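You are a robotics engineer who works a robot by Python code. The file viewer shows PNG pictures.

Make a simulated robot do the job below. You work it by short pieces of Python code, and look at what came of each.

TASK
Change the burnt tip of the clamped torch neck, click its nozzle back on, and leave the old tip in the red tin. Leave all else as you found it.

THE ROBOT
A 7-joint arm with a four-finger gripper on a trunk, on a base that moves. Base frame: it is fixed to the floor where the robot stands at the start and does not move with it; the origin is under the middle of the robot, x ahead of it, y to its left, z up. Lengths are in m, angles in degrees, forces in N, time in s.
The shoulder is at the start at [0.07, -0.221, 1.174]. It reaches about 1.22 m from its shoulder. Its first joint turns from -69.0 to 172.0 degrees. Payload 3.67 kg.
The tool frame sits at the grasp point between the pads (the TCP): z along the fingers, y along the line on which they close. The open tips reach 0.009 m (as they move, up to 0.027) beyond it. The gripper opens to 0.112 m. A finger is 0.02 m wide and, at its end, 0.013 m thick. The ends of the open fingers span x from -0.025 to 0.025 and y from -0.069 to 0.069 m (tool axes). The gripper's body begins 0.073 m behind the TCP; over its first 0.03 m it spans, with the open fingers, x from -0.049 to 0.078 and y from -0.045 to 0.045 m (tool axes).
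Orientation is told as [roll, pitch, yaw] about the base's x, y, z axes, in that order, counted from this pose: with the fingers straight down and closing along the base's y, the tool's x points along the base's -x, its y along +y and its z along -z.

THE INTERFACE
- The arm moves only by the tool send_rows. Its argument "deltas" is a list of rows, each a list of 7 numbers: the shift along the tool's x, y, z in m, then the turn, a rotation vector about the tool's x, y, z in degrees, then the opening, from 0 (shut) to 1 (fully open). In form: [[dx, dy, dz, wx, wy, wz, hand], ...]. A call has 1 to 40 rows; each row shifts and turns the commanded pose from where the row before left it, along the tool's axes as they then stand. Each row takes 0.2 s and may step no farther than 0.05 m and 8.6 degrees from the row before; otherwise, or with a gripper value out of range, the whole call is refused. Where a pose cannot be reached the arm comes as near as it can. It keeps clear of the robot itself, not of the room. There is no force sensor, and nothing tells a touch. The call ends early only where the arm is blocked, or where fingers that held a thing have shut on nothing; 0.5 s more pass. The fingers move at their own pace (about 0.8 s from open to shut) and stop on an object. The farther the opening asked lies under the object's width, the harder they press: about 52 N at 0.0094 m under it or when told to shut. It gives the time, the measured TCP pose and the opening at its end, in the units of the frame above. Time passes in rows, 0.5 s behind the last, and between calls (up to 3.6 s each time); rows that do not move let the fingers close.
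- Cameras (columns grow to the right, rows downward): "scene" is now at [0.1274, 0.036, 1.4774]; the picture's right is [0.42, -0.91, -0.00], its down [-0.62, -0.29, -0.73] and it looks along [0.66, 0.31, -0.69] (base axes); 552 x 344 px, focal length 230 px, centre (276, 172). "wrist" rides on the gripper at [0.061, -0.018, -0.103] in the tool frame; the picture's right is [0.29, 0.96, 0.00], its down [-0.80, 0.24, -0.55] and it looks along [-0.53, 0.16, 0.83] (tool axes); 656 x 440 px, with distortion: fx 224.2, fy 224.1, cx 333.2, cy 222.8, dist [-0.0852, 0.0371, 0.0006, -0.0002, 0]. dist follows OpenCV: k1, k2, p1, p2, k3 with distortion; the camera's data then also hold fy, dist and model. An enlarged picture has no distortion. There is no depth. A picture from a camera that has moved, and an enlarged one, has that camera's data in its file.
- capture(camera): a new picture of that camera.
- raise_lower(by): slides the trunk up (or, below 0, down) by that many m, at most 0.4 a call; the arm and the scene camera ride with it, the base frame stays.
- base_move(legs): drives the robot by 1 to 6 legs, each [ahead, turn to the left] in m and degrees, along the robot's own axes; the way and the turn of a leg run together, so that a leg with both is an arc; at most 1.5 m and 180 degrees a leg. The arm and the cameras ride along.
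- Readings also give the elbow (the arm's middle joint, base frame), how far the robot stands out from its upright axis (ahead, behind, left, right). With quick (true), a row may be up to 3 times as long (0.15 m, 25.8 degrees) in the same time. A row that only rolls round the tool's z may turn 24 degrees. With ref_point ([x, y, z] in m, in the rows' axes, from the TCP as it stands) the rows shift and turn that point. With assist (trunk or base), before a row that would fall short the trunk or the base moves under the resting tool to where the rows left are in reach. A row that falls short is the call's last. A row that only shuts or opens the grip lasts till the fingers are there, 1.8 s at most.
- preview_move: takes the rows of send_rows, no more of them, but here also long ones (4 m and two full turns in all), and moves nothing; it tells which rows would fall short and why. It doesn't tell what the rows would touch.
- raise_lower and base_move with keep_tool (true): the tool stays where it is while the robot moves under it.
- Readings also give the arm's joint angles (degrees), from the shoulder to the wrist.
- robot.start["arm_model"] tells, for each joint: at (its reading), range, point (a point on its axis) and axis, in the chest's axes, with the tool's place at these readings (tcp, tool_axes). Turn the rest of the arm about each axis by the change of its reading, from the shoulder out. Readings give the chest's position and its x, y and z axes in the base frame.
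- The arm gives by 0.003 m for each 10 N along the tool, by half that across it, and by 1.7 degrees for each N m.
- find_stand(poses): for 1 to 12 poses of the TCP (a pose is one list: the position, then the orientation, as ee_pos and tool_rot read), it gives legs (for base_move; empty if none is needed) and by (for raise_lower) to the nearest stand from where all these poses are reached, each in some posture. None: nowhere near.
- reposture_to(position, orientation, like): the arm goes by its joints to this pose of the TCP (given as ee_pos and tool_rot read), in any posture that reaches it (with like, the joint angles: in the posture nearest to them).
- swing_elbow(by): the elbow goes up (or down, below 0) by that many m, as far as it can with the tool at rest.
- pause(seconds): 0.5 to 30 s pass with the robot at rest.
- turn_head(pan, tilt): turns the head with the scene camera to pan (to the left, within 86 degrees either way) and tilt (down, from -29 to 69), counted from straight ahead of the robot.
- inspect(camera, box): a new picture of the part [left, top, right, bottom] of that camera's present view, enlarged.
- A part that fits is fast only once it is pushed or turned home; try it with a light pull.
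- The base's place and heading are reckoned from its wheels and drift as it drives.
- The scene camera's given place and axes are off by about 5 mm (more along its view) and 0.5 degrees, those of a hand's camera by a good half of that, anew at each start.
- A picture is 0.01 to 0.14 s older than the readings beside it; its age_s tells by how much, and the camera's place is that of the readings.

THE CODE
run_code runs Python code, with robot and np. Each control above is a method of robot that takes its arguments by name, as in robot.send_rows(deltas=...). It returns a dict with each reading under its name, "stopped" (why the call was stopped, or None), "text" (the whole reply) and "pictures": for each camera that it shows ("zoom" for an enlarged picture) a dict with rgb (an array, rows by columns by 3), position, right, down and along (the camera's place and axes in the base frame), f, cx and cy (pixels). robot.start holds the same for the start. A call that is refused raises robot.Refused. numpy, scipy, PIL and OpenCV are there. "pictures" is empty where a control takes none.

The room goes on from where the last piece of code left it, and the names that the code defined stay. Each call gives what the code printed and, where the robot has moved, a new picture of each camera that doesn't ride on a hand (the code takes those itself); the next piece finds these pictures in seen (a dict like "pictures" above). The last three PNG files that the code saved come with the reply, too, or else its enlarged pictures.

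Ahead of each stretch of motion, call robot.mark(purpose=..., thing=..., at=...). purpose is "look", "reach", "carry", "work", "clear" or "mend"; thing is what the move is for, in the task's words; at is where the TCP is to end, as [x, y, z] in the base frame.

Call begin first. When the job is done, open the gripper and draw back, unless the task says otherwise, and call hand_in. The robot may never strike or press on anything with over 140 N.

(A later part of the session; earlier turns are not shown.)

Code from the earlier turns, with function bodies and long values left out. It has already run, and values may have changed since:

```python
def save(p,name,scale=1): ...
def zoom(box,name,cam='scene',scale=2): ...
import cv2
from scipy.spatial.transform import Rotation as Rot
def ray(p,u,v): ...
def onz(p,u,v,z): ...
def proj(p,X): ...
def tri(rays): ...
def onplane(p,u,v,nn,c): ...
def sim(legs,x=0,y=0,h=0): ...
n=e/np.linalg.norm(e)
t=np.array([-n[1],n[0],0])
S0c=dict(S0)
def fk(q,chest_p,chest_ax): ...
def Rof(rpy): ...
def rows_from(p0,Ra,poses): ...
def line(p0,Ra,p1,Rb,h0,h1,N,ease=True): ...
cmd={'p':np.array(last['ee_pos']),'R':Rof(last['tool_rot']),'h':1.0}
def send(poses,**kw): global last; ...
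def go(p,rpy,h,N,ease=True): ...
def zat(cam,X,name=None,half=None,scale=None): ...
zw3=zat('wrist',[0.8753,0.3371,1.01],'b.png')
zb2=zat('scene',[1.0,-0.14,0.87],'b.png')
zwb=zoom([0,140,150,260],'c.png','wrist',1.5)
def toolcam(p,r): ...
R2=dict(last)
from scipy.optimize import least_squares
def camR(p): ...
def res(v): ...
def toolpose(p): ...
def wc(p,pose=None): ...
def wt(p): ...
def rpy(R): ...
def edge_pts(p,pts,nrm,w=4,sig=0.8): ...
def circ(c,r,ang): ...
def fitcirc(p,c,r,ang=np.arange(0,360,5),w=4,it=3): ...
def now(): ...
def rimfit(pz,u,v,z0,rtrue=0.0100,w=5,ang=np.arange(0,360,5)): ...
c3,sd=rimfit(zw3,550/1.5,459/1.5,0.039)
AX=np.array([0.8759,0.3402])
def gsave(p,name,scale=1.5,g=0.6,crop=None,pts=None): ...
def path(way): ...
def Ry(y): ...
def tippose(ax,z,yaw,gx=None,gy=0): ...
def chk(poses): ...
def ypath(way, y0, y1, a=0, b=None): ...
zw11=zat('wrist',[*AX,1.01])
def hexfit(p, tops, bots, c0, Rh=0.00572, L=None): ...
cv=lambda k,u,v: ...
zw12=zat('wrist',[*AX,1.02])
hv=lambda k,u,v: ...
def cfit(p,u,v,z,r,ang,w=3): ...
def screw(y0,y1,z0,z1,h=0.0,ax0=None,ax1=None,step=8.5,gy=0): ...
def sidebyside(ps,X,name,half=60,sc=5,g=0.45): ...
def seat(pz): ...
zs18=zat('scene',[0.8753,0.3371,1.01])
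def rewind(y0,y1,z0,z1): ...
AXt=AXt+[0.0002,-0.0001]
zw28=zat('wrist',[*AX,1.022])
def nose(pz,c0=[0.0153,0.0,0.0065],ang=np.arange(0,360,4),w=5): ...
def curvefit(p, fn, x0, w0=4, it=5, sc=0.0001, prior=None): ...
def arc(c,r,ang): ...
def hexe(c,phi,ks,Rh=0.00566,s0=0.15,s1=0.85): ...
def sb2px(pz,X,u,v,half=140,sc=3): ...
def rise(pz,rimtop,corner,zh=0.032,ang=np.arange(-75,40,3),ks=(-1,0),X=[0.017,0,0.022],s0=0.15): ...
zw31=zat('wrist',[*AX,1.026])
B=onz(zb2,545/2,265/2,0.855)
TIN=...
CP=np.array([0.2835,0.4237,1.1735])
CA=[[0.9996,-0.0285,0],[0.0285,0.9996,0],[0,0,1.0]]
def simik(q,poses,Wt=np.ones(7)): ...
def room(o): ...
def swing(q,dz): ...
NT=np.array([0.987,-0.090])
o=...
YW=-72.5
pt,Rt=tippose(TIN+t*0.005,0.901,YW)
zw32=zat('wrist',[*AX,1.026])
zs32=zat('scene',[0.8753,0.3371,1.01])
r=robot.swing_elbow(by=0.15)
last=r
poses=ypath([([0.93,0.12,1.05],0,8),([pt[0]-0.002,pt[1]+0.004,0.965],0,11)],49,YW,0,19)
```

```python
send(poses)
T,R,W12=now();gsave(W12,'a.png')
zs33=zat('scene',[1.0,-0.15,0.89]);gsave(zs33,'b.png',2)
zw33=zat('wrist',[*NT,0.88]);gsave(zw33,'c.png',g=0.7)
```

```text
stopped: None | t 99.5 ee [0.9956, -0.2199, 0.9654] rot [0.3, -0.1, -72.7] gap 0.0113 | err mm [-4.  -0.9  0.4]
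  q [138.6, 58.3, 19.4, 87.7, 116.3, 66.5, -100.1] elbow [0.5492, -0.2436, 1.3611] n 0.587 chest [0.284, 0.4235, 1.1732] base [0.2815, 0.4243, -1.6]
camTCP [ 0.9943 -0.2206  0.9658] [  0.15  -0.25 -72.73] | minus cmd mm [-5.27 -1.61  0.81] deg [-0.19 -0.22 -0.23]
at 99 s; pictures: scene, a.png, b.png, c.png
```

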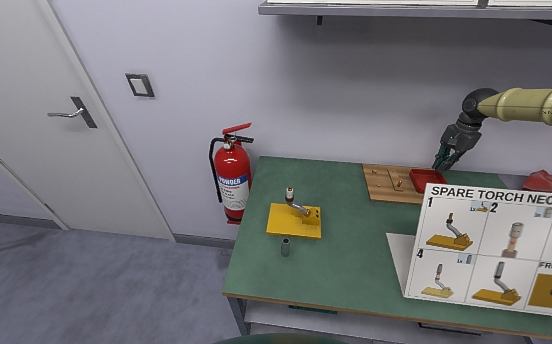

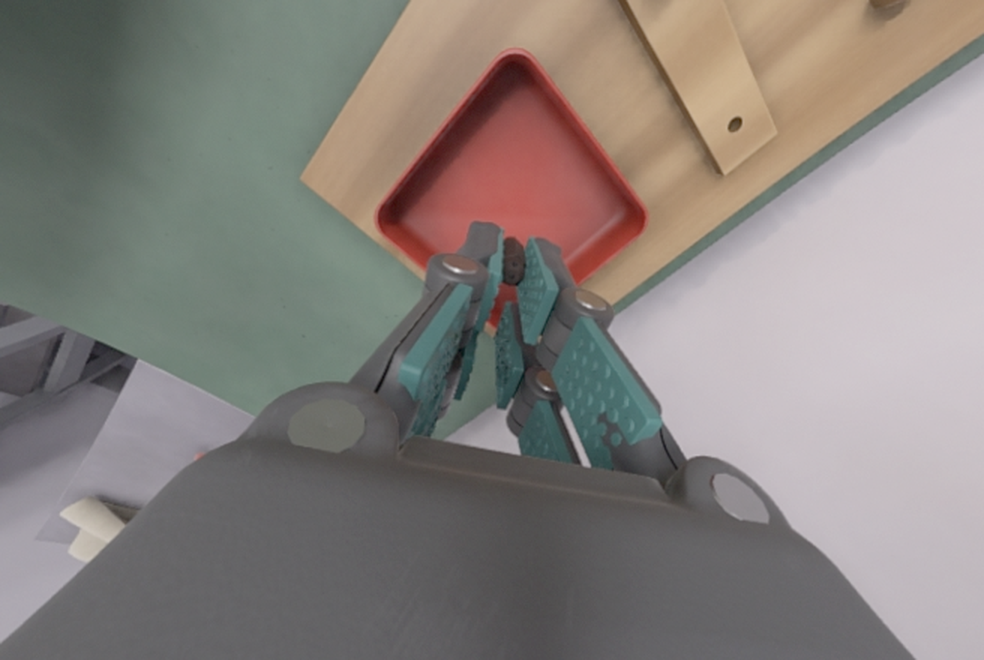

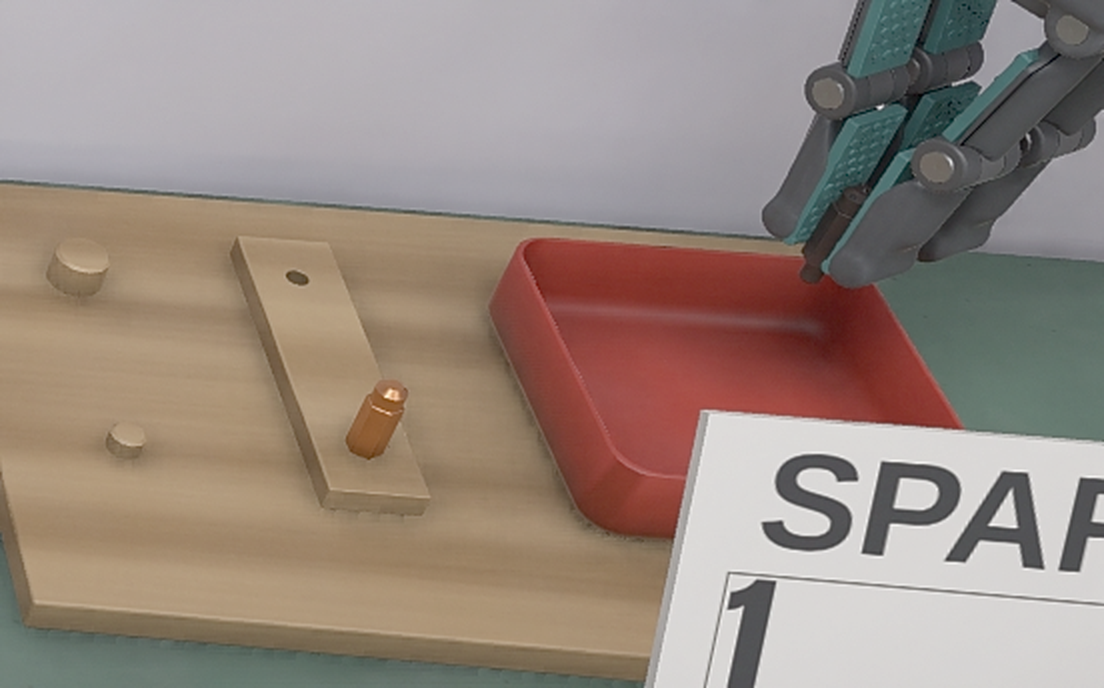

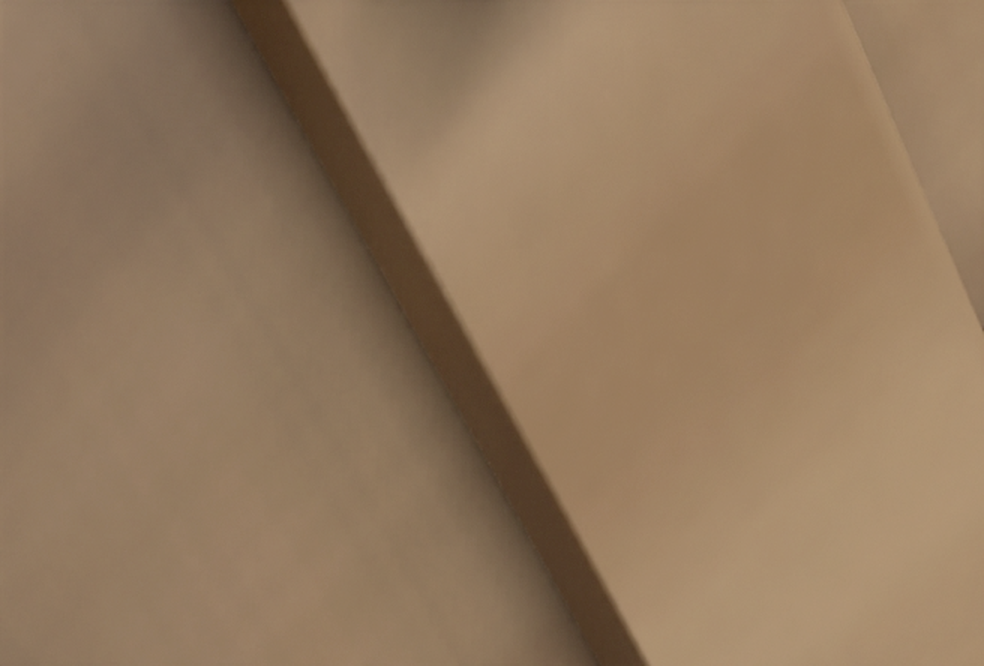

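```python
p=wc(W12)
print('hole',tri([ray(p,735/1.5,124.5/1.5),ray(wc(zwb),419/1.5,466/1.5)]),tri([ray(p,735/1.5,124.5/1.5),ray(zs33,297/2,277/2)]))
print('strip corner',tri([ray(p,777/1.5,133/1.5),ray(wc(zwb),495/1.5,526/1.5)]))
C=[onz(p,u/1.5,v/1.5,0.882) for u,v in [(376,218),(648,214),(514,48)]];print(np.array(C),(C[0]+C[1])/2)
Tt=T+R@[0.016,0,0];print('tip axis',Tt)
for u,v in [(856,196),(821,256),(810,277)]: print(tri([ray(zs33,u/2,v/2),(Tt,np.array([0,0,1.]))])[0][2]-T[2])
gsave(zs33,'a.png',10,0.6,crop=(385,80,450,150))
```

```text
hole (array([ 1.06470644, -0.10030672,  0.86924046]), [0.0018815233248139064, 0.001881523324813871]) (array([ 1.06094578, -0.10171963,  0.8691905 ]), [0.0016107330237513206, 0.0016107330237513416])
strip corner (array([ 1.08713273, -0.08963685,  0.86879535]), [0.0020098636816962318, 0.0020098636816960995])
[[ 0.92993136 -0.24597841  0.882     ]
 [ 1.05279239 -0.16015107  0.882     ]
 [ 0.95027131 -0.14317944  0.882     ]] [ 0.99136187 -0.20306474  0.882     ]
tip axis [ 0.98956331 -0.20531188  0.96574261]
-0.008915296726796695
-0.03208310696959338
-0.040230800687037216
at 99 s; pictures: a.png
```

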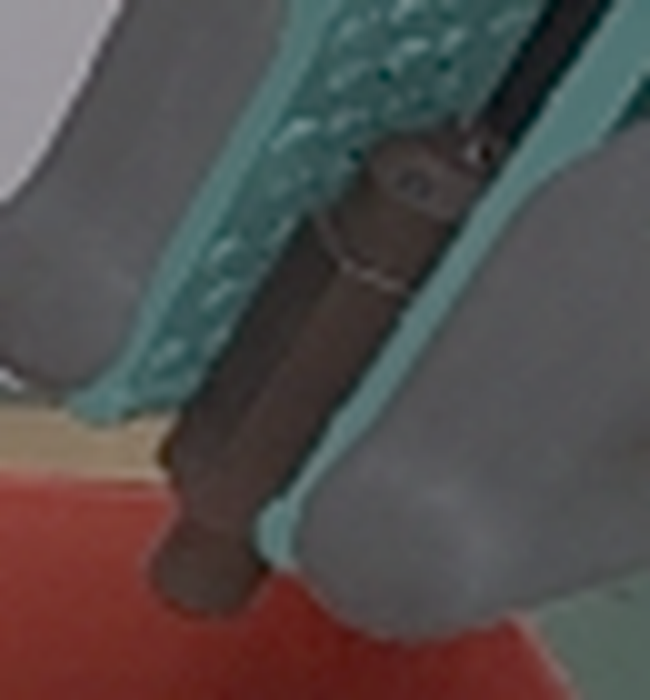

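```python
pd=np.array([cmd['p'][0]+0.001,cmd['p'][1]+0.001,0.901])
go(pd,Rt,0,4)
robot.mark(purpose='clear',thing='old tip',at=[pd[0],pd[1],0.94])
send([(pd,Rt,0.35)])
NT=np.array([0.9865,-0.082]);pn,_=tippose(NT,0.938,YW)
robot.mark(purpose='reach',thing='new tip',at=[pn[0],pn[1],0.90])
send(path([(pd+[0,0.002,0.035],Rt,0.35,3),((pd+pn)/2*[1,1,0]+[0,0,0.95],Rt,0.3,3),(pn,Rt,0.25,4)]))
T,R,W13=now();gsave(W13,'a.png')
zs34=zat('scene',[1.0,-0.15,0.89]);gsave(zs34,'b.png',2)
zw34=zat('wrist',[0.982,-0.0835,0.88]);gsave(zw34,'c.png',g=0.7)
```

```text
stopped: None | t 100.6 ee [0.9956, -0.2177, 0.9041] rot [0.2, 0.0, -72.6] gap 0.0113 | err mm [-5.   0.3  3.1]
  q [132.5, 58.4, 20.2, 87.3, 115.2, 61.4, -99.6] elbow [0.5669, -0.2406, 1.343] n 0.604 chest [0.2837, 0.4237, 1.1733] base [0.2815, 0.4243, -1.6]
stopped: None | t 102.5 ee [0.9954, -0.2186, 0.9025] rot [0.1, 0.0, -72.7] gap 0.0396 | err mm [-5.2 -0.6  1.5]
  q [132.7, 58.5, 20.2, 87.5, 115.2, 61.6, -99.7] elbow [0.5649, -0.2427, 1.3393] n 0.602 chest [0.2841, 0.4233, 1.1732] base [0.2815, 0.4243, -1.6]
stopped: None | t 104.9 ee [0.9885, -0.0987, 0.9393] rot [0.1, -0.5, -72.9] gap 0.0275 | err mm [-2.8 -1.6  1.3]
  q [137.2, 53.1, 20.3, 98.9, 114.5, 60.1, -86.2] elbow [0.5804, -0.2157, 1.386] n 0.612 chest [0.2842, 0.4235, 1.1734] base [0.2815, 0.4243, -1.6]
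camTCP [ 0.9889 -0.0991  0.9389] [ 2.000e-02 -4.100e-01 -7.273e+01] | minus cmd mm [-2.38 -2.08  0.95] deg [-0.39 -0.14 -0.23]
at 105 s; pictures: scene, a.png, b.png, c.png
```

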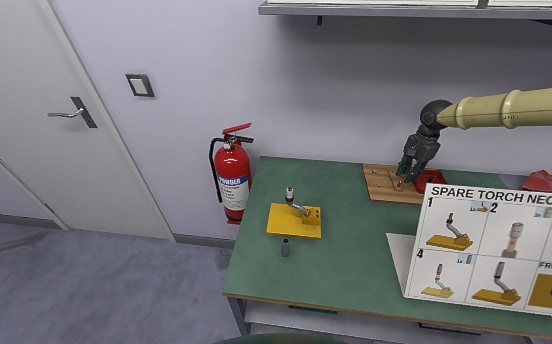

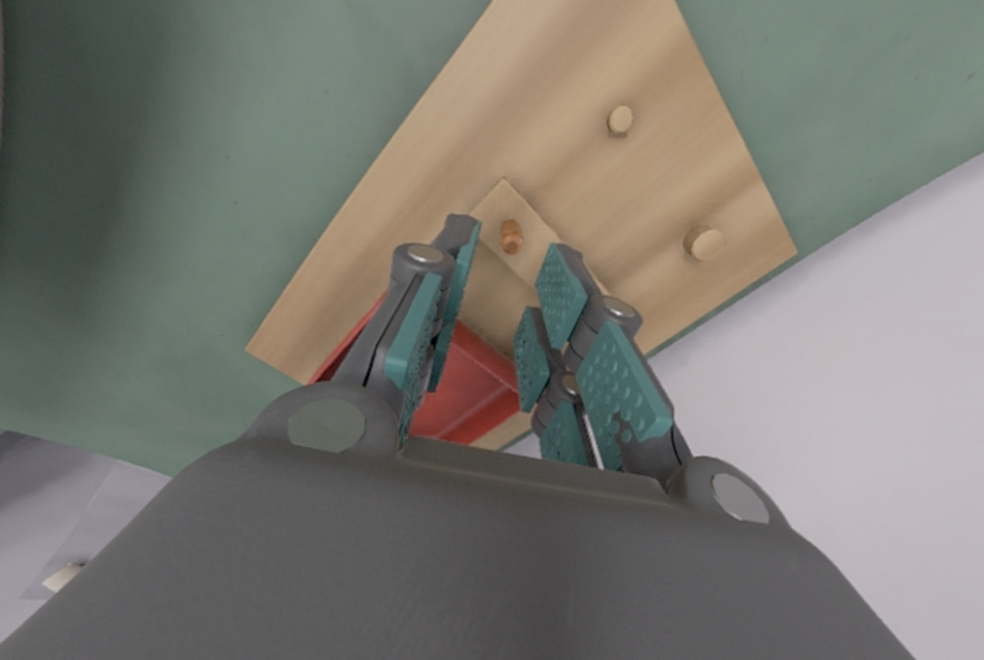

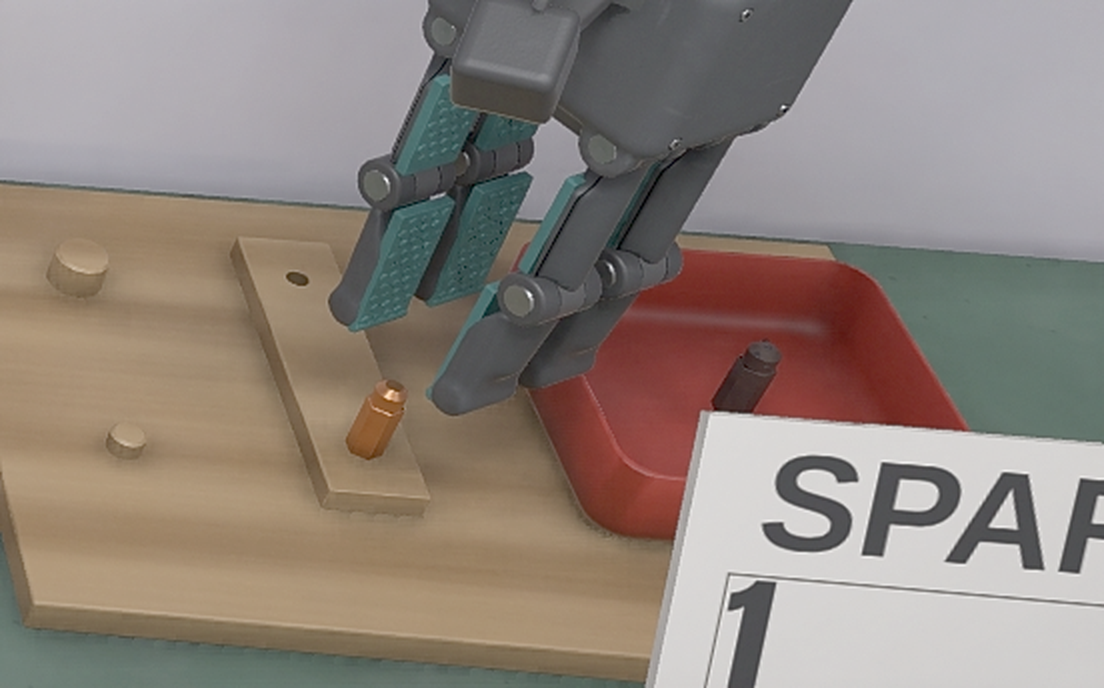

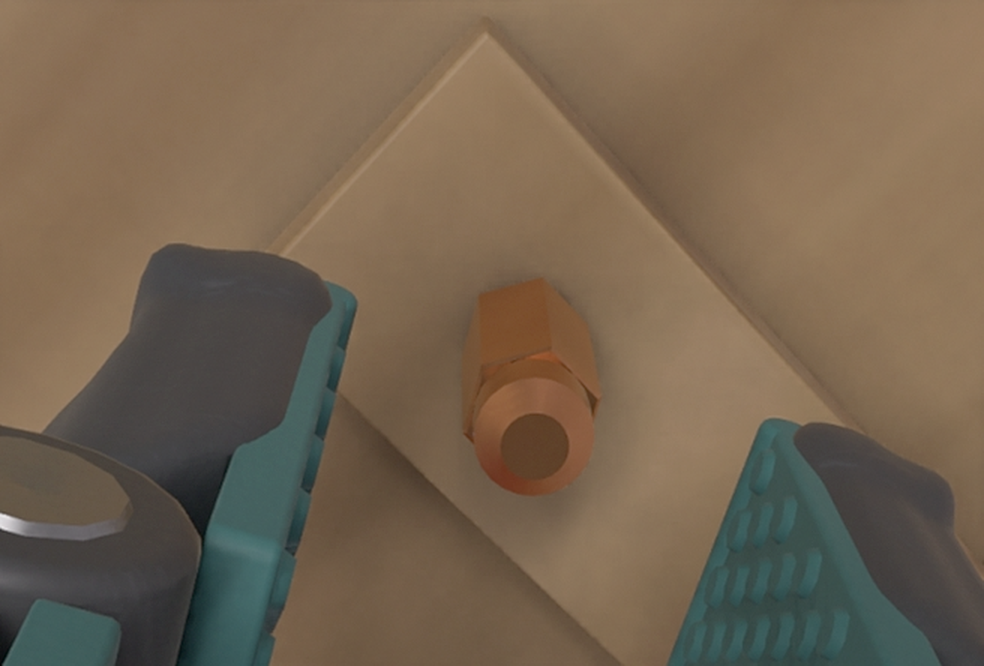

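```python
p=wt(zw34)
print(hexfit(p,[hv(-2,463,432),hv(-1,483,367),hv(0,550,349),hv(1,602,398)],[hv(-1,479,295),hv(0,542,278),hv(1,587,323)],[0.0155,0,0.052]))
print('old one was',hexfit(wt(zw11),[cv(-2,278,757),cv(-1,335,572),cv(0,523,524),cv(1,652,667)],[cv(-1,329,392),cv(0,506,348),cv(1,626,485)],[0.0155,0,0.047]))
c0=onz(p,533/1.5,436/1.5,0.045);print(nose(zw34,c0,w=2),nose(zw34,c0,w=2,ang=np.r_[np.arange(-70,40,3),np.arange(90,240,3)]))
print(fitcirc(p,onz(p,534/1.5,447/1.5,0.043),0.0026,w=2),fitcirc(wt(zw31),onz(wt(zw31),*sb2px(zw31,[0.017,0,0.022],425,680),0.004),0.0026,w=2),fitcirc(wt(zw3),c3+[0,0,0.006],0.0026,w=2))
```

```text
(array([0.01206, 0.00273, 0.05504]), np.float64(-1.7), np.float64(0.0213), np.float64(1.32))
old one was (array([ 1.456e-02, -9.000e-05,  4.992e-02]), np.float64(-0.1), np.float64(0.0198), np.float64(0.85))
(array([13.48,  2.11, 45.06]), np.float64(0.056)) (array([13.38,  2.15, 45.37]), np.float64(0.019))
(array([0.01346156, 0.00211092, 0.043     ]), np.float64(0.002595985033496435), np.float64(0.01222354361342168)) (array([ 1.56083363e-02, -7.35358259e-06,  4.00000000e-03]), np.float64(0.002623939918082793), np.float64(0.04591273728041289)) (array([0.00264348, 0.00407177, 0.04465538]), np.float64(0.002610878607645794), np.float64(0.01456323548258574))
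at 105 s; pictures: none, as the robot has not moved
```

```python
GX=0.0153
NT=(cmd['p']+cmd['R']@np.array([0.0134,0.0021,0]))[:2];YW=-70.8
pn,Rt=tippose(NT,0.899,YW)
go(pn,Rt,0.18,4)
now();zw35=zat('wrist',cmd['p']+cmd['R']@[0.017,0,0.018]+[-0.003,-0.0015,0]);gsave(zw35,'a.png',g=0.7)
print(nose(zw35),nose(zw35,ang=np.r_[np.arange(-70,40,3),np.arange(90,240,3)]))
```

```text
stopped: None | t 106.1 ee [0.99, -0.0992, 0.8999] rot [0.0, -0.2, -71.0] gap 0.0216 | err mm [-4.3 -1.1  0.9]
  q [133.1, 53.1, 21.0, 98.1, 113.3, 57.3, -87.7] elbow [0.5952, -0.218, 1.3681] n 0.627 chest [0.2843, 0.4235, 1.1735] base [0.2815, 0.4243, -1.6]
camTCP [ 0.9899 -0.1002  0.8999] [ -0.1   -0.21 -71.02] | minus cmd mm [-4.4  -2.08  0.89] deg [-0.23  0.02 -0.22]
(array([16.71, -0.21,  3.05]), np.float64(0.144)) (array([17.8 , -0.95,  0.39]), np.float64(0.152))
at 106 s; pictures: scene, a.png
```

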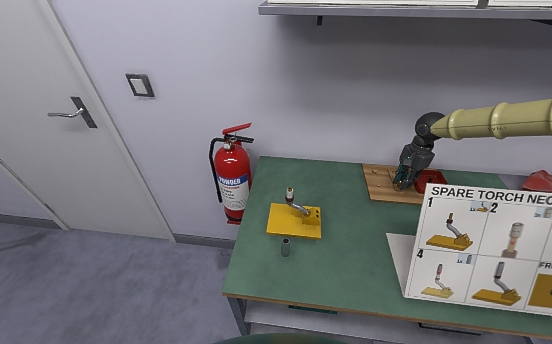

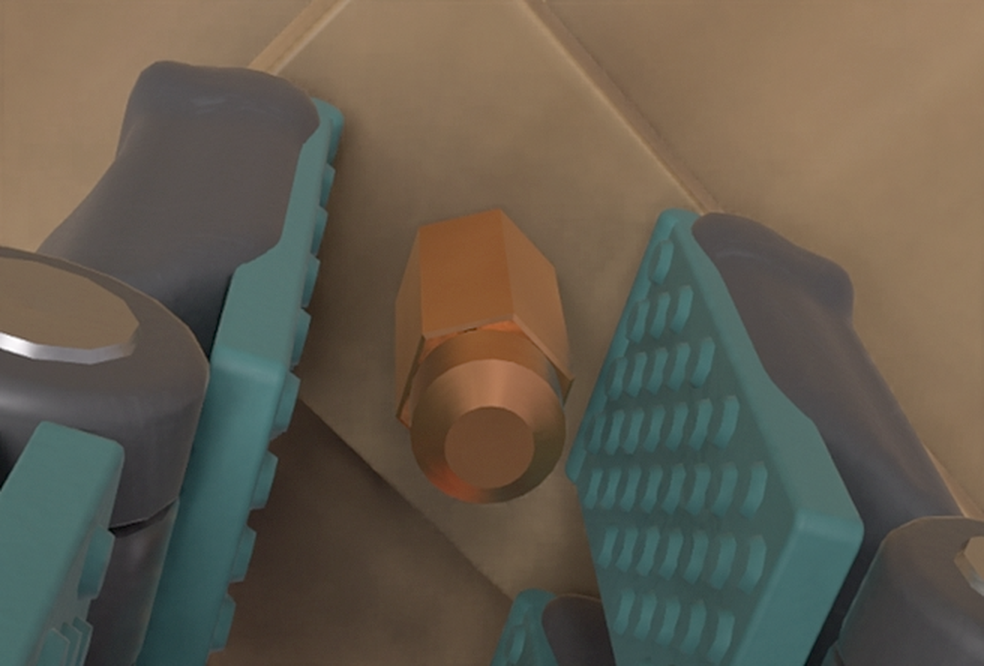

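```python
p=wt(zw35);c,sd=nose(zw35,onz(p,488/1.5,431/1.5,0.0063),w=2);print(c,sd)
cc=fitcirc(p,onz(p,490/1.5,448/1.5,0.0042),0.0026,w=2);print(cc)
gy=float(np.clip(cc[0][1],-0.0015,0.0015))
pg=cmd['p']+Rt@[0,gy,0]
send([(pg,Rt,0.13),(pg,Rt,0.0)])
zw36=zat('wrist',cmd['p']+cmd['R']@[0.017,0,0.018]+[-0.003,-0.0015,0])
robot.mark(purpose='carry',thing='new tip',at=list(tippose(AXt,1.042,49)[0]))
go(pg+[0,0,0.025],Rt,0,3)
now();zw37=zat('wrist',cmd['p']+cmd['R']@[0.017,0,0.018]+[-0.003,-0.0015,0])
sidebyside([zw36,zw37],[0.017,0,0.022],'a.png',half=140,sc=3,g=0.7)
zs37=zat('scene',[1.0,-0.11,0.89]);gsave(zs37,'b.png',2)
```

```text
[14.97  1.05  5.11] 0.036
(array([0.01448962, 0.00126381, 0.0042    ]), np.float64(0.0026339288484357416), np.float64(0.026507459448410674))
stopped: None | t 106.7 ee [0.9918, -0.1006, 0.9002] rot [0.0, -0.2, -71.0] gap 0.011 | err mm [-3.6 -2.9  1.2]
  q [132.9, 53.1, 21.1, 97.9, 113.4, 57.4, -88.0] elbow [0.5906, -0.2148, 1.371] n 0.622 chest [0.2843, 0.4235, 1.1734] base [0.2815, 0.4243, -1.6]
stopped: None | t 107.8 ee [0.9912, -0.0998, 0.9254] rot [0.0, -0.2, -71.0] gap 0.011 | err mm [-4.2 -2.1  1.4]
  q [135.3, 53.5, 21.3, 98.1, 114.0, 59.7, -88.2] elbow [0.5833, -0.2152, 1.3783] n 0.615 chest [0.2845, 0.4235, 1.1734] base [0.2815, 0.4243, -1.6]
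camTCP [ 0.9903 -0.1016  0.9255] [ -0.11  -0.12 -70.97] | minus cmd mm [-5.11 -3.91  1.5 ] deg [-0.15  0.06 -0.17]
at 108 s; pictures: scene, a.png, b.png
```

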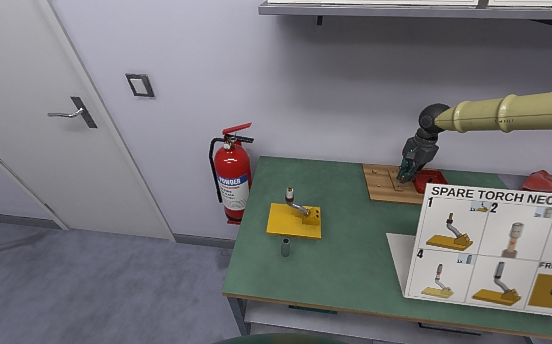

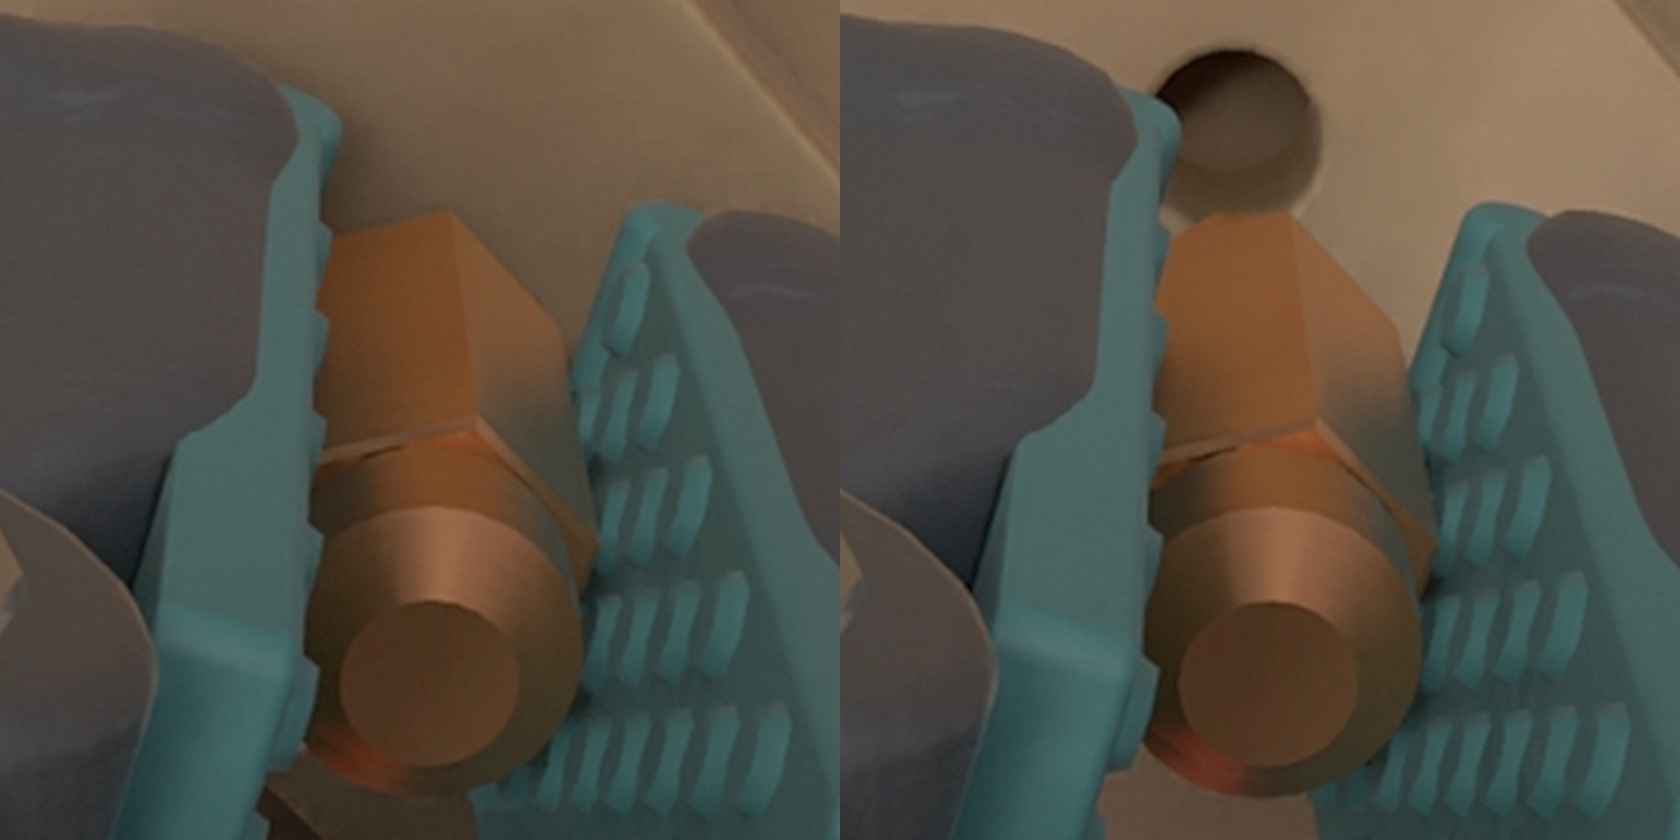

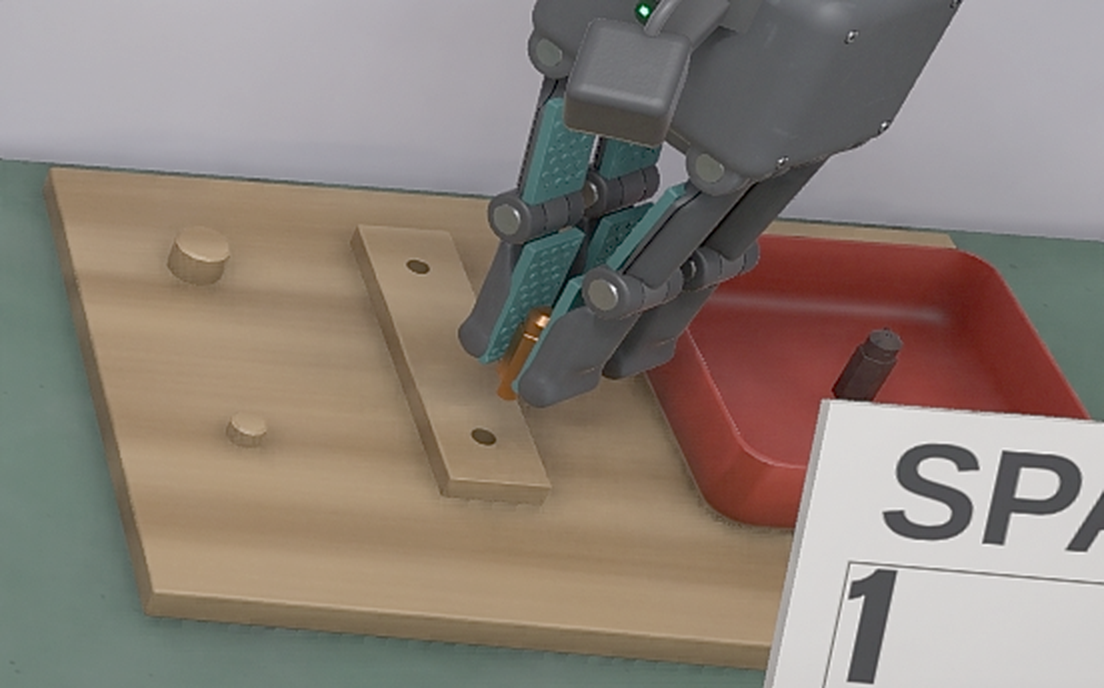

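```python
GX=0.0158;Y0=46
pe,Re=tippose(AXt,1.054,Y0)
poses=ypath([([0.975,-0.03,1.0],0,5),([0.905,0.26,1.066],0,8),(pe+[0,-0.002,0.006],0,4),(pe,0,2)],YW,Y0,0,17)
room(simik(last['joint angles'],poses));chk(poses)
send(poses)
now();zw38=zat('wrist',[*AX,1.026]);gsave(zw38,'a.png',g=0.6)
zs38=zat('scene',[0.8753,0.3371,1.01]);gsave(zs38,'b.png',4,crop=(180,40,380,280))
```

```text
axis to card top 0.170, to shelf 0.089 end q [ 131.   31.   54.  119.  117.   65. -157.] elbow [ 0.701 -0.05   1.463]
19 rows; max step 0.045 7.3 every row is in reach
stopped: None | t 112.8 ee [0.8851, 0.3516, 1.053] rot [-0.2, 0.3, 45.3] gap 0.011 | err mm [-1.3 -1.  -1. ]
  q [132.0, 30.3, 53.5, 119.3, 117.7, 64.8, -156.1] elbow [0.6984, -0.0469, 1.4655] n 0.694 chest [0.2833, 0.4239, 1.1729] base [0.2815, 0.4243, -1.6]
camTCP [0.8868 0.3512 1.0525] [-0.24  0.26 45.41] | minus cmd mm [ 0.44 -1.42 -1.45] deg [-0.36  0.01 -0.59]
at 113 s; pictures: scene, a.png, b.png
```

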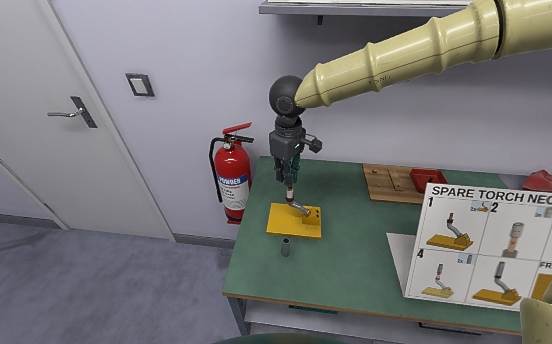

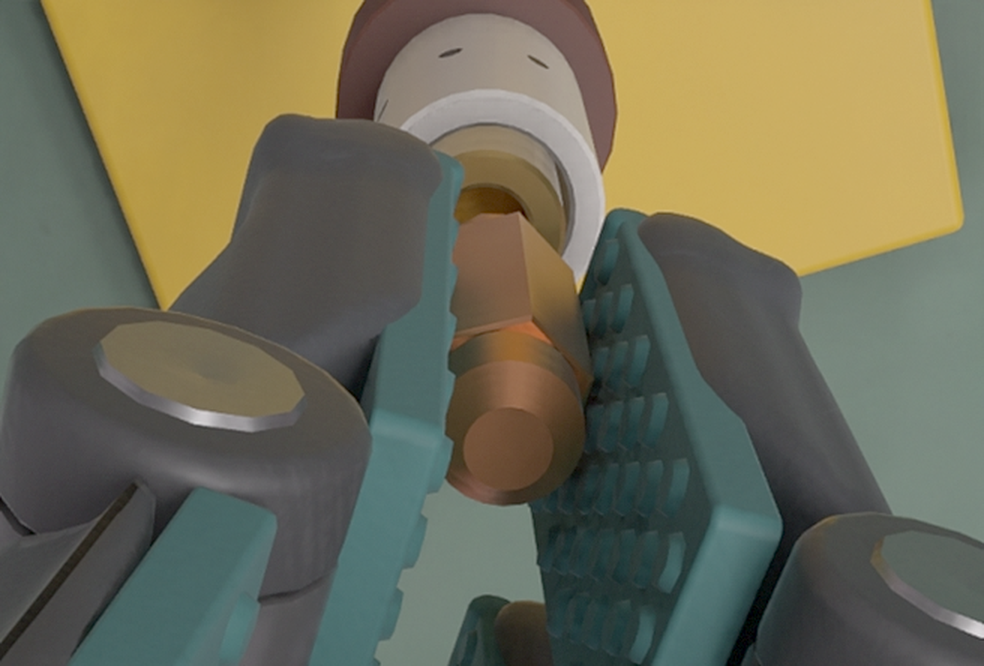

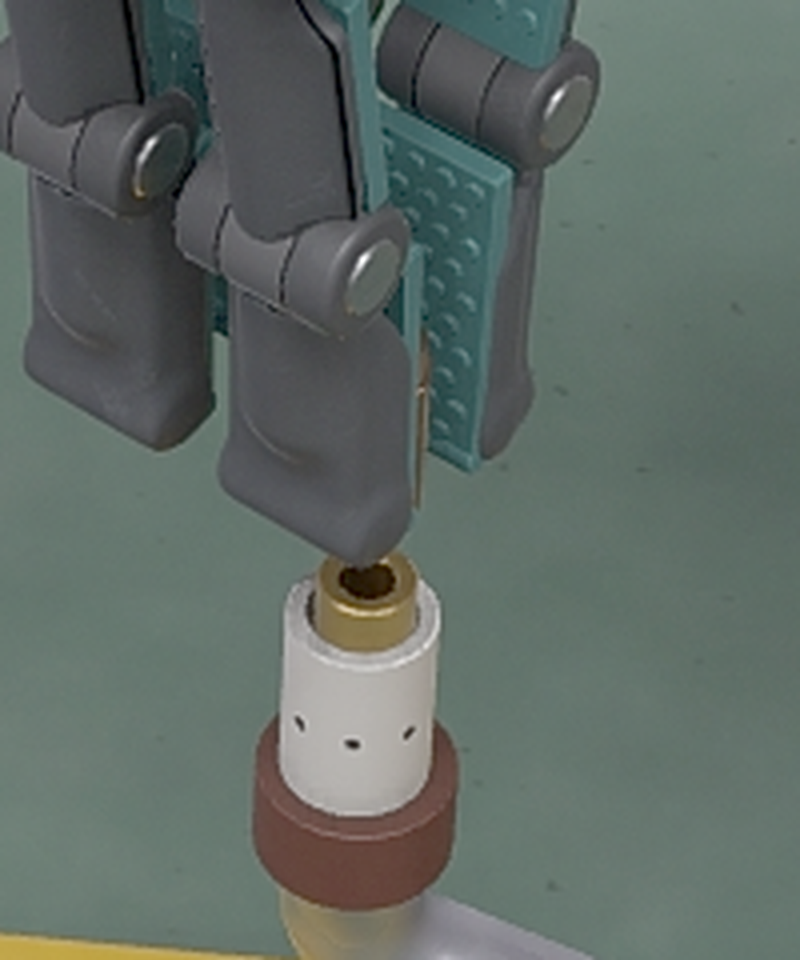

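```python
def holder(pz,u,v,zh,ang=np.arange(-45,70,3)):
    p=wt(pz);c=onz(p,u,v,zh)-0.00577*np.array([np.cos(np.radians(-17)),np.sin(np.radians(-17)),0])
    x,e1=curvefit(p,lambda v:arc([v[0],v[1],zh],0.00577,ang),c[:2],w0=2.5);return np.round(x*1000,2),round(e1,2)
def tipfit(pz,top,corner,zt):
    p=wt(pz);c=fitcirc(p,onz(p,*top,zt),0.0026,w=2)
    h=onz(p,*corner,zt+0.0275)-[0.00566,0,0]
    y,e=curvefit(p,lambda v:tuple(np.r_[a,b] for a,b in zip(hexe([v[0],v[1],zt+0.0275],0,[0]),hexe([v[0],v[1],zt+0.0275],0,[-1],s0=0.8,s1=0.95))),h[:2],w0=2)
    return 'top',np.round(c[0]*1000,2),round(c[1]*1000,3),'hex bottom',np.round(y*1000,2),round(e,2)
for zh in (0.045,0.046,0.047): print(zh,holder(zw38,485/1.5,150/1.5,zh))
for zt in (0.003,0.004): print(tipfit(zw38,(508/1.5,449/1.5),(520/1.5,212/1.5),zt))
print('ref',tipfit(zw12,(495.5/1.5,419/1.5),(510/1.5,185/1.5),0.004),holder(zw12,485/1.5,179/1.5,0.032))
p=wt(zw32);print('bore',holder(zw32,502/1.5,171/1.5,0.056),fitcirc(p,onz(p,500/1.5,248/1.5,0.0565),0.0034,ang=np.arange(-80,150,4),w=2),fitcirc(p,onz(p,500/1.5,250/1.5,0.056),0.0039,ang=np.arange(0,150,4),w=1.5))
# scene: finger shift against the picture with the old tip still threaded
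def shift(a,b,box):
    A=cv2.cvtColor(a['rgb'],cv2.COLOR_RGB2GRAY).astype(np.float32);B=cv2.cvtColor(b['rgb'],cv2.COLOR_RGB2GRAY).astype(np.float32)
    A=cv2.resize(A,None,fx=4,fy=4,interpolation=cv2.INTER_CUBIC);B=cv2.resize(B,None,fx=4,fy=4,interpolation=cv2.INTER_CUBIC)
    l,t_,r_,b_=box[0]+720,box[1]+160,box[2]+720,box[3]+160
    m=cv2.matchTemplate(B,A[t_:b_,l:r_],cv2.TM_CCOEFF_NORMED);_,v,_,loc=cv2.minMaxLoc(m);return np.array([loc[0]-l,loc[1]-t_])/4,round(v,2)
print(shift(zs18,zs38,(220,290,420,420)),shift(zs18,zs38,(250,780,470,920)))
```

```text
0.045 (array([15.64, -0.15]), 0.26)
0.046 (array([15.39, -0.03]), 0.26)
0.047 (array([15.13,  0.1 ]), 0.28)
('top', array([15.99, -0.07,  3.  ]), np.float64(2.597), 'hex bottom', array([15.89, -0.15]), 0.01)
('top', array([15.59,  0.1 ,  4.  ]), np.float64(2.622), 'hex bottom', array([ 1.561e+01, -1.000e-02]), 0.06)
ref ('top', array([15.55,  0.18,  4.  ]), np.float64(2.603), 'hex bottom', array([15.33,  0.23]), 0.0) (array([15.34,  0.2 ]), 0.03)
bore (array([17.95, -0.76]), 0.26) (array([ 0.01768578, -0.0005287 ,  0.0565    ]), np.float64(0.003477476957018778), np.float64(0.11685323557671505)) (array([ 0.01737912, -0.00070523,  0.056     ]), np.float64(0.0038952965975842615), np.float64(0.061677361118479226))
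(array([ -2.25, -21.5 ]), 0.87) (array([-0.5,  2. ]), 0.98)
at 113 s; pictures: none, as the robot has not moved
```

```python
p=wt(zw38);c=[0.0152,0.0,0.0465]
a=np.arange(0,360,10)
gsave(zw38,'a.png',7,0.7,crop=(270,60,410,190),pts=np.r_[proj(p,circ(c,0.00577,a)),proj(p,circ(np.array(c)+[0,0,0.0005],0.00345,a))])
p=wt(zw32);c=[0.0177,-0.0007,0.056]
gsave(zw32,'b.png',7,0.7,crop=(270,85,410,215),pts=np.r_[proj(p,circ(c,0.00577,a)),proj(p,circ(np.array(c)+[0,0,0.0005],0.00345,a))])
```

```text
at 113 s; pictures: a.png, b.png
```

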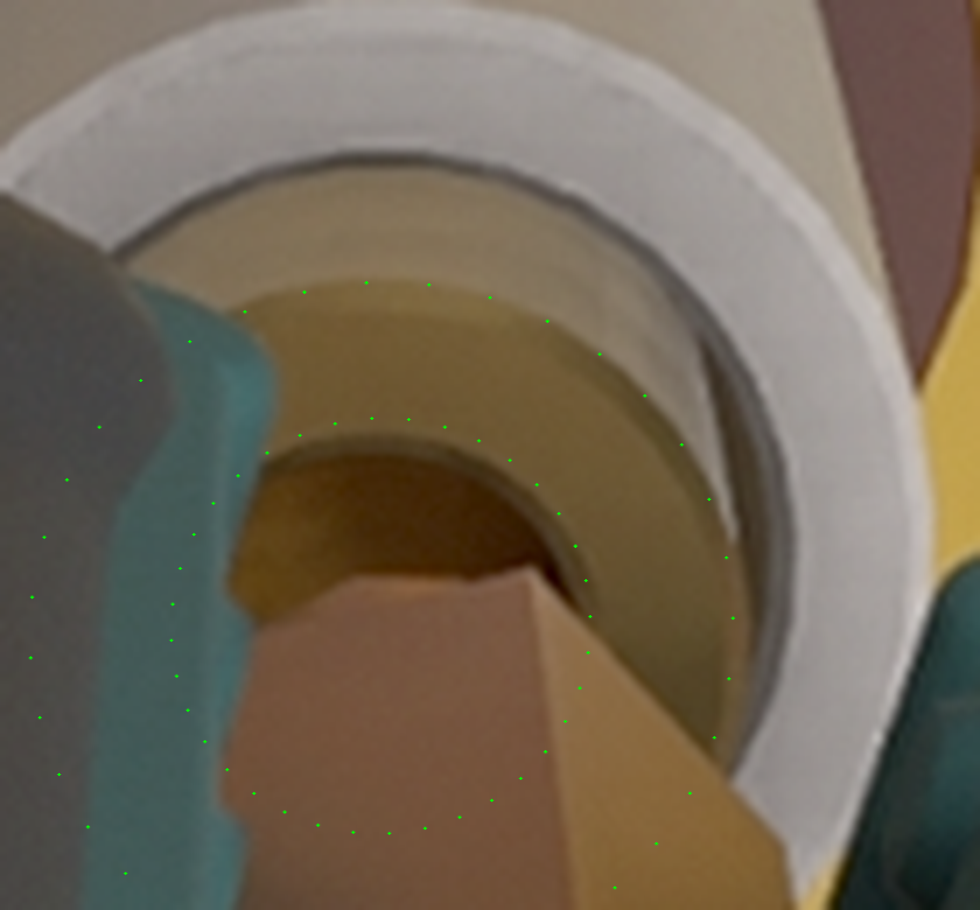

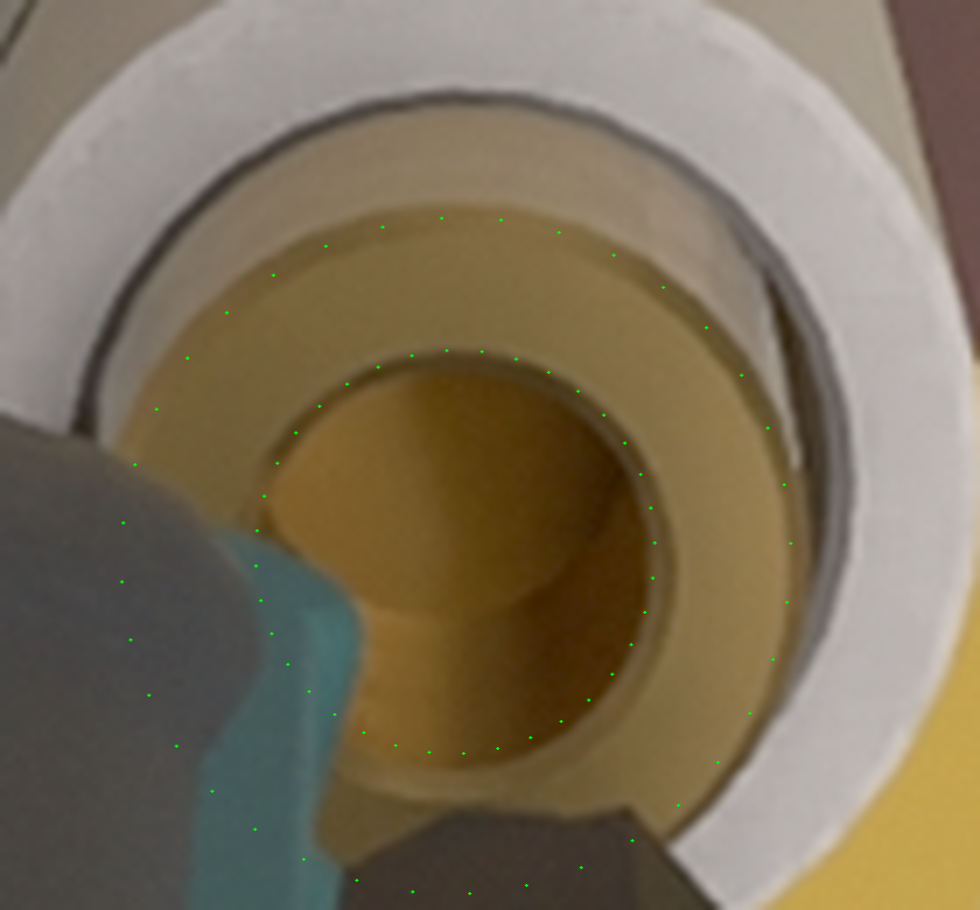

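```python
def bore(pz,c0,ang=np.arange(-45,25,3),r=0.00345,w0=3):
    x,e=curvefit(wt(pz),lambda v:arc([v[0],v[1],c0[2]+0.0005],r,ang),c0[:2],w0=w0);return np.round(x*1000,2),round(e,2)
print(bore(zw38,[0.01465,0.00015,0.0465],w0=1.5))
p1=cmd['p']+cmd['R']@[-0.00115,0.00025,0.0055]
go(p1,cmd['R'],0,2)
now();zw39=zat('wrist',[*AX,1.026])
p=wt(zw39);c=[0.0158,-0.0001,0.041]
u,v=proj(p,c).astype(int)
gsave(zw39,'a.png',7,0.7,crop=(u-70,v-80,u+70,v+50),pts=np.r_[proj(p,circ(c,0.00577,a)),proj(p,circ(np.array(c)+[0,0,0.0005],0.00345,a))])
zs39=zat('scene',[0.8753,0.3371,1.01]);print(shift(zs38,zs39,(220,210,420,340)),shift(zs38,zs39,(250,780,470,920)))
```

```text
(array([14.95, -0.  ]), 0.24)
stopped: None | t 113.6 ee [0.8857, 0.3528, 1.0464] rot [-0.2, 0.2, 45.4] gap 0.011 | err mm [-1.3 -0.8 -2.1]
  q [131.5, 30.1, 53.3, 119.3, 117.2, 64.3, -155.9] elbow [0.7023, -0.0442, 1.4638] n 0.697 chest [0.2833, 0.4238, 1.1729] base [0.2815, 0.4243, -1.6]
camTCP [0.8846 0.3531 1.0457] [-0.16  0.3  45.48] | minus cmd mm [-2.4  -0.53 -2.77] deg [-0.33  0.1  -0.52]
(array([-2.5,  8.5]), 0.94) (array([-0.25,  0.  ]), 1.0)
at 114 s; pictures: scene, a.png
```

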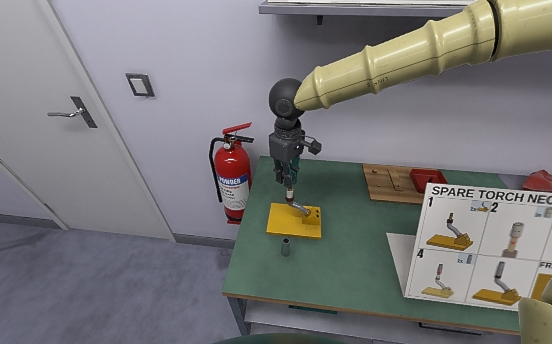

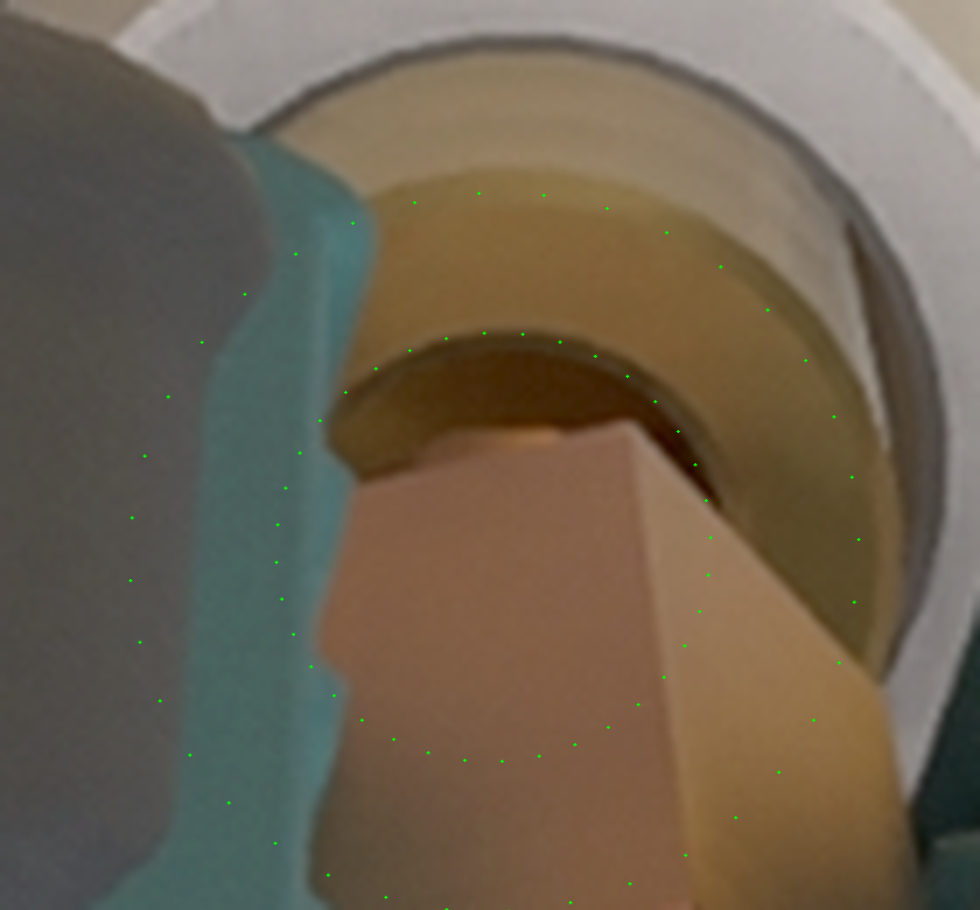

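```python
AXn=(cmd['p']+cmd['R']@np.array([0.0158,0.0001,0]))[:2];print(AXn,AXt,cmd['p'])
Z0=cmd['p'][2]-0.0062
go(tippose(AXn,Z0,Y0)[0],cmd['R'],0,3,ease=False)
now();zw40=zat('wrist',[*AX,1.026])
sidebyside([zw28,zw40],[0.017,0,0.022],'a.png',half=140,sc=3,g=0.6)
zs40=zat('scene',[0.8753,0.3371,1.01]);print(shift(zs38,zs40,(220,210,420,340)),shift(zs38,zs40,(250,780,470,920)))
```

```text
[0.87594006 0.34230266] [0.87539297 0.34123229] [0.8869876  0.35359877 1.0485    ]
stopped: None | t 114.3 ee [0.8856, 0.3531, 1.0414] rot [-0.1, 0.2, 45.4] gap 0.011 | err mm [-1.3 -0.6 -0.9]
  q [131.1, 30.0, 53.1, 119.3, 116.8, 64.0, -155.7] elbow [0.7009, -0.0464, 1.4632] n 0.696 chest [0.2831, 0.4234, 1.173] base [0.2815, 0.4243, -1.6]
camTCP [0.8861 0.3531 1.0416] [-0.09  0.31 45.38] | minus cmd mm [-0.84 -0.58 -0.66] deg [-0.29  0.15 -0.62]
(array([ 2.  , 17.25]), 0.94) (array([5., 0.]), 0.99)
at 114 s; pictures: scene, a.png
```

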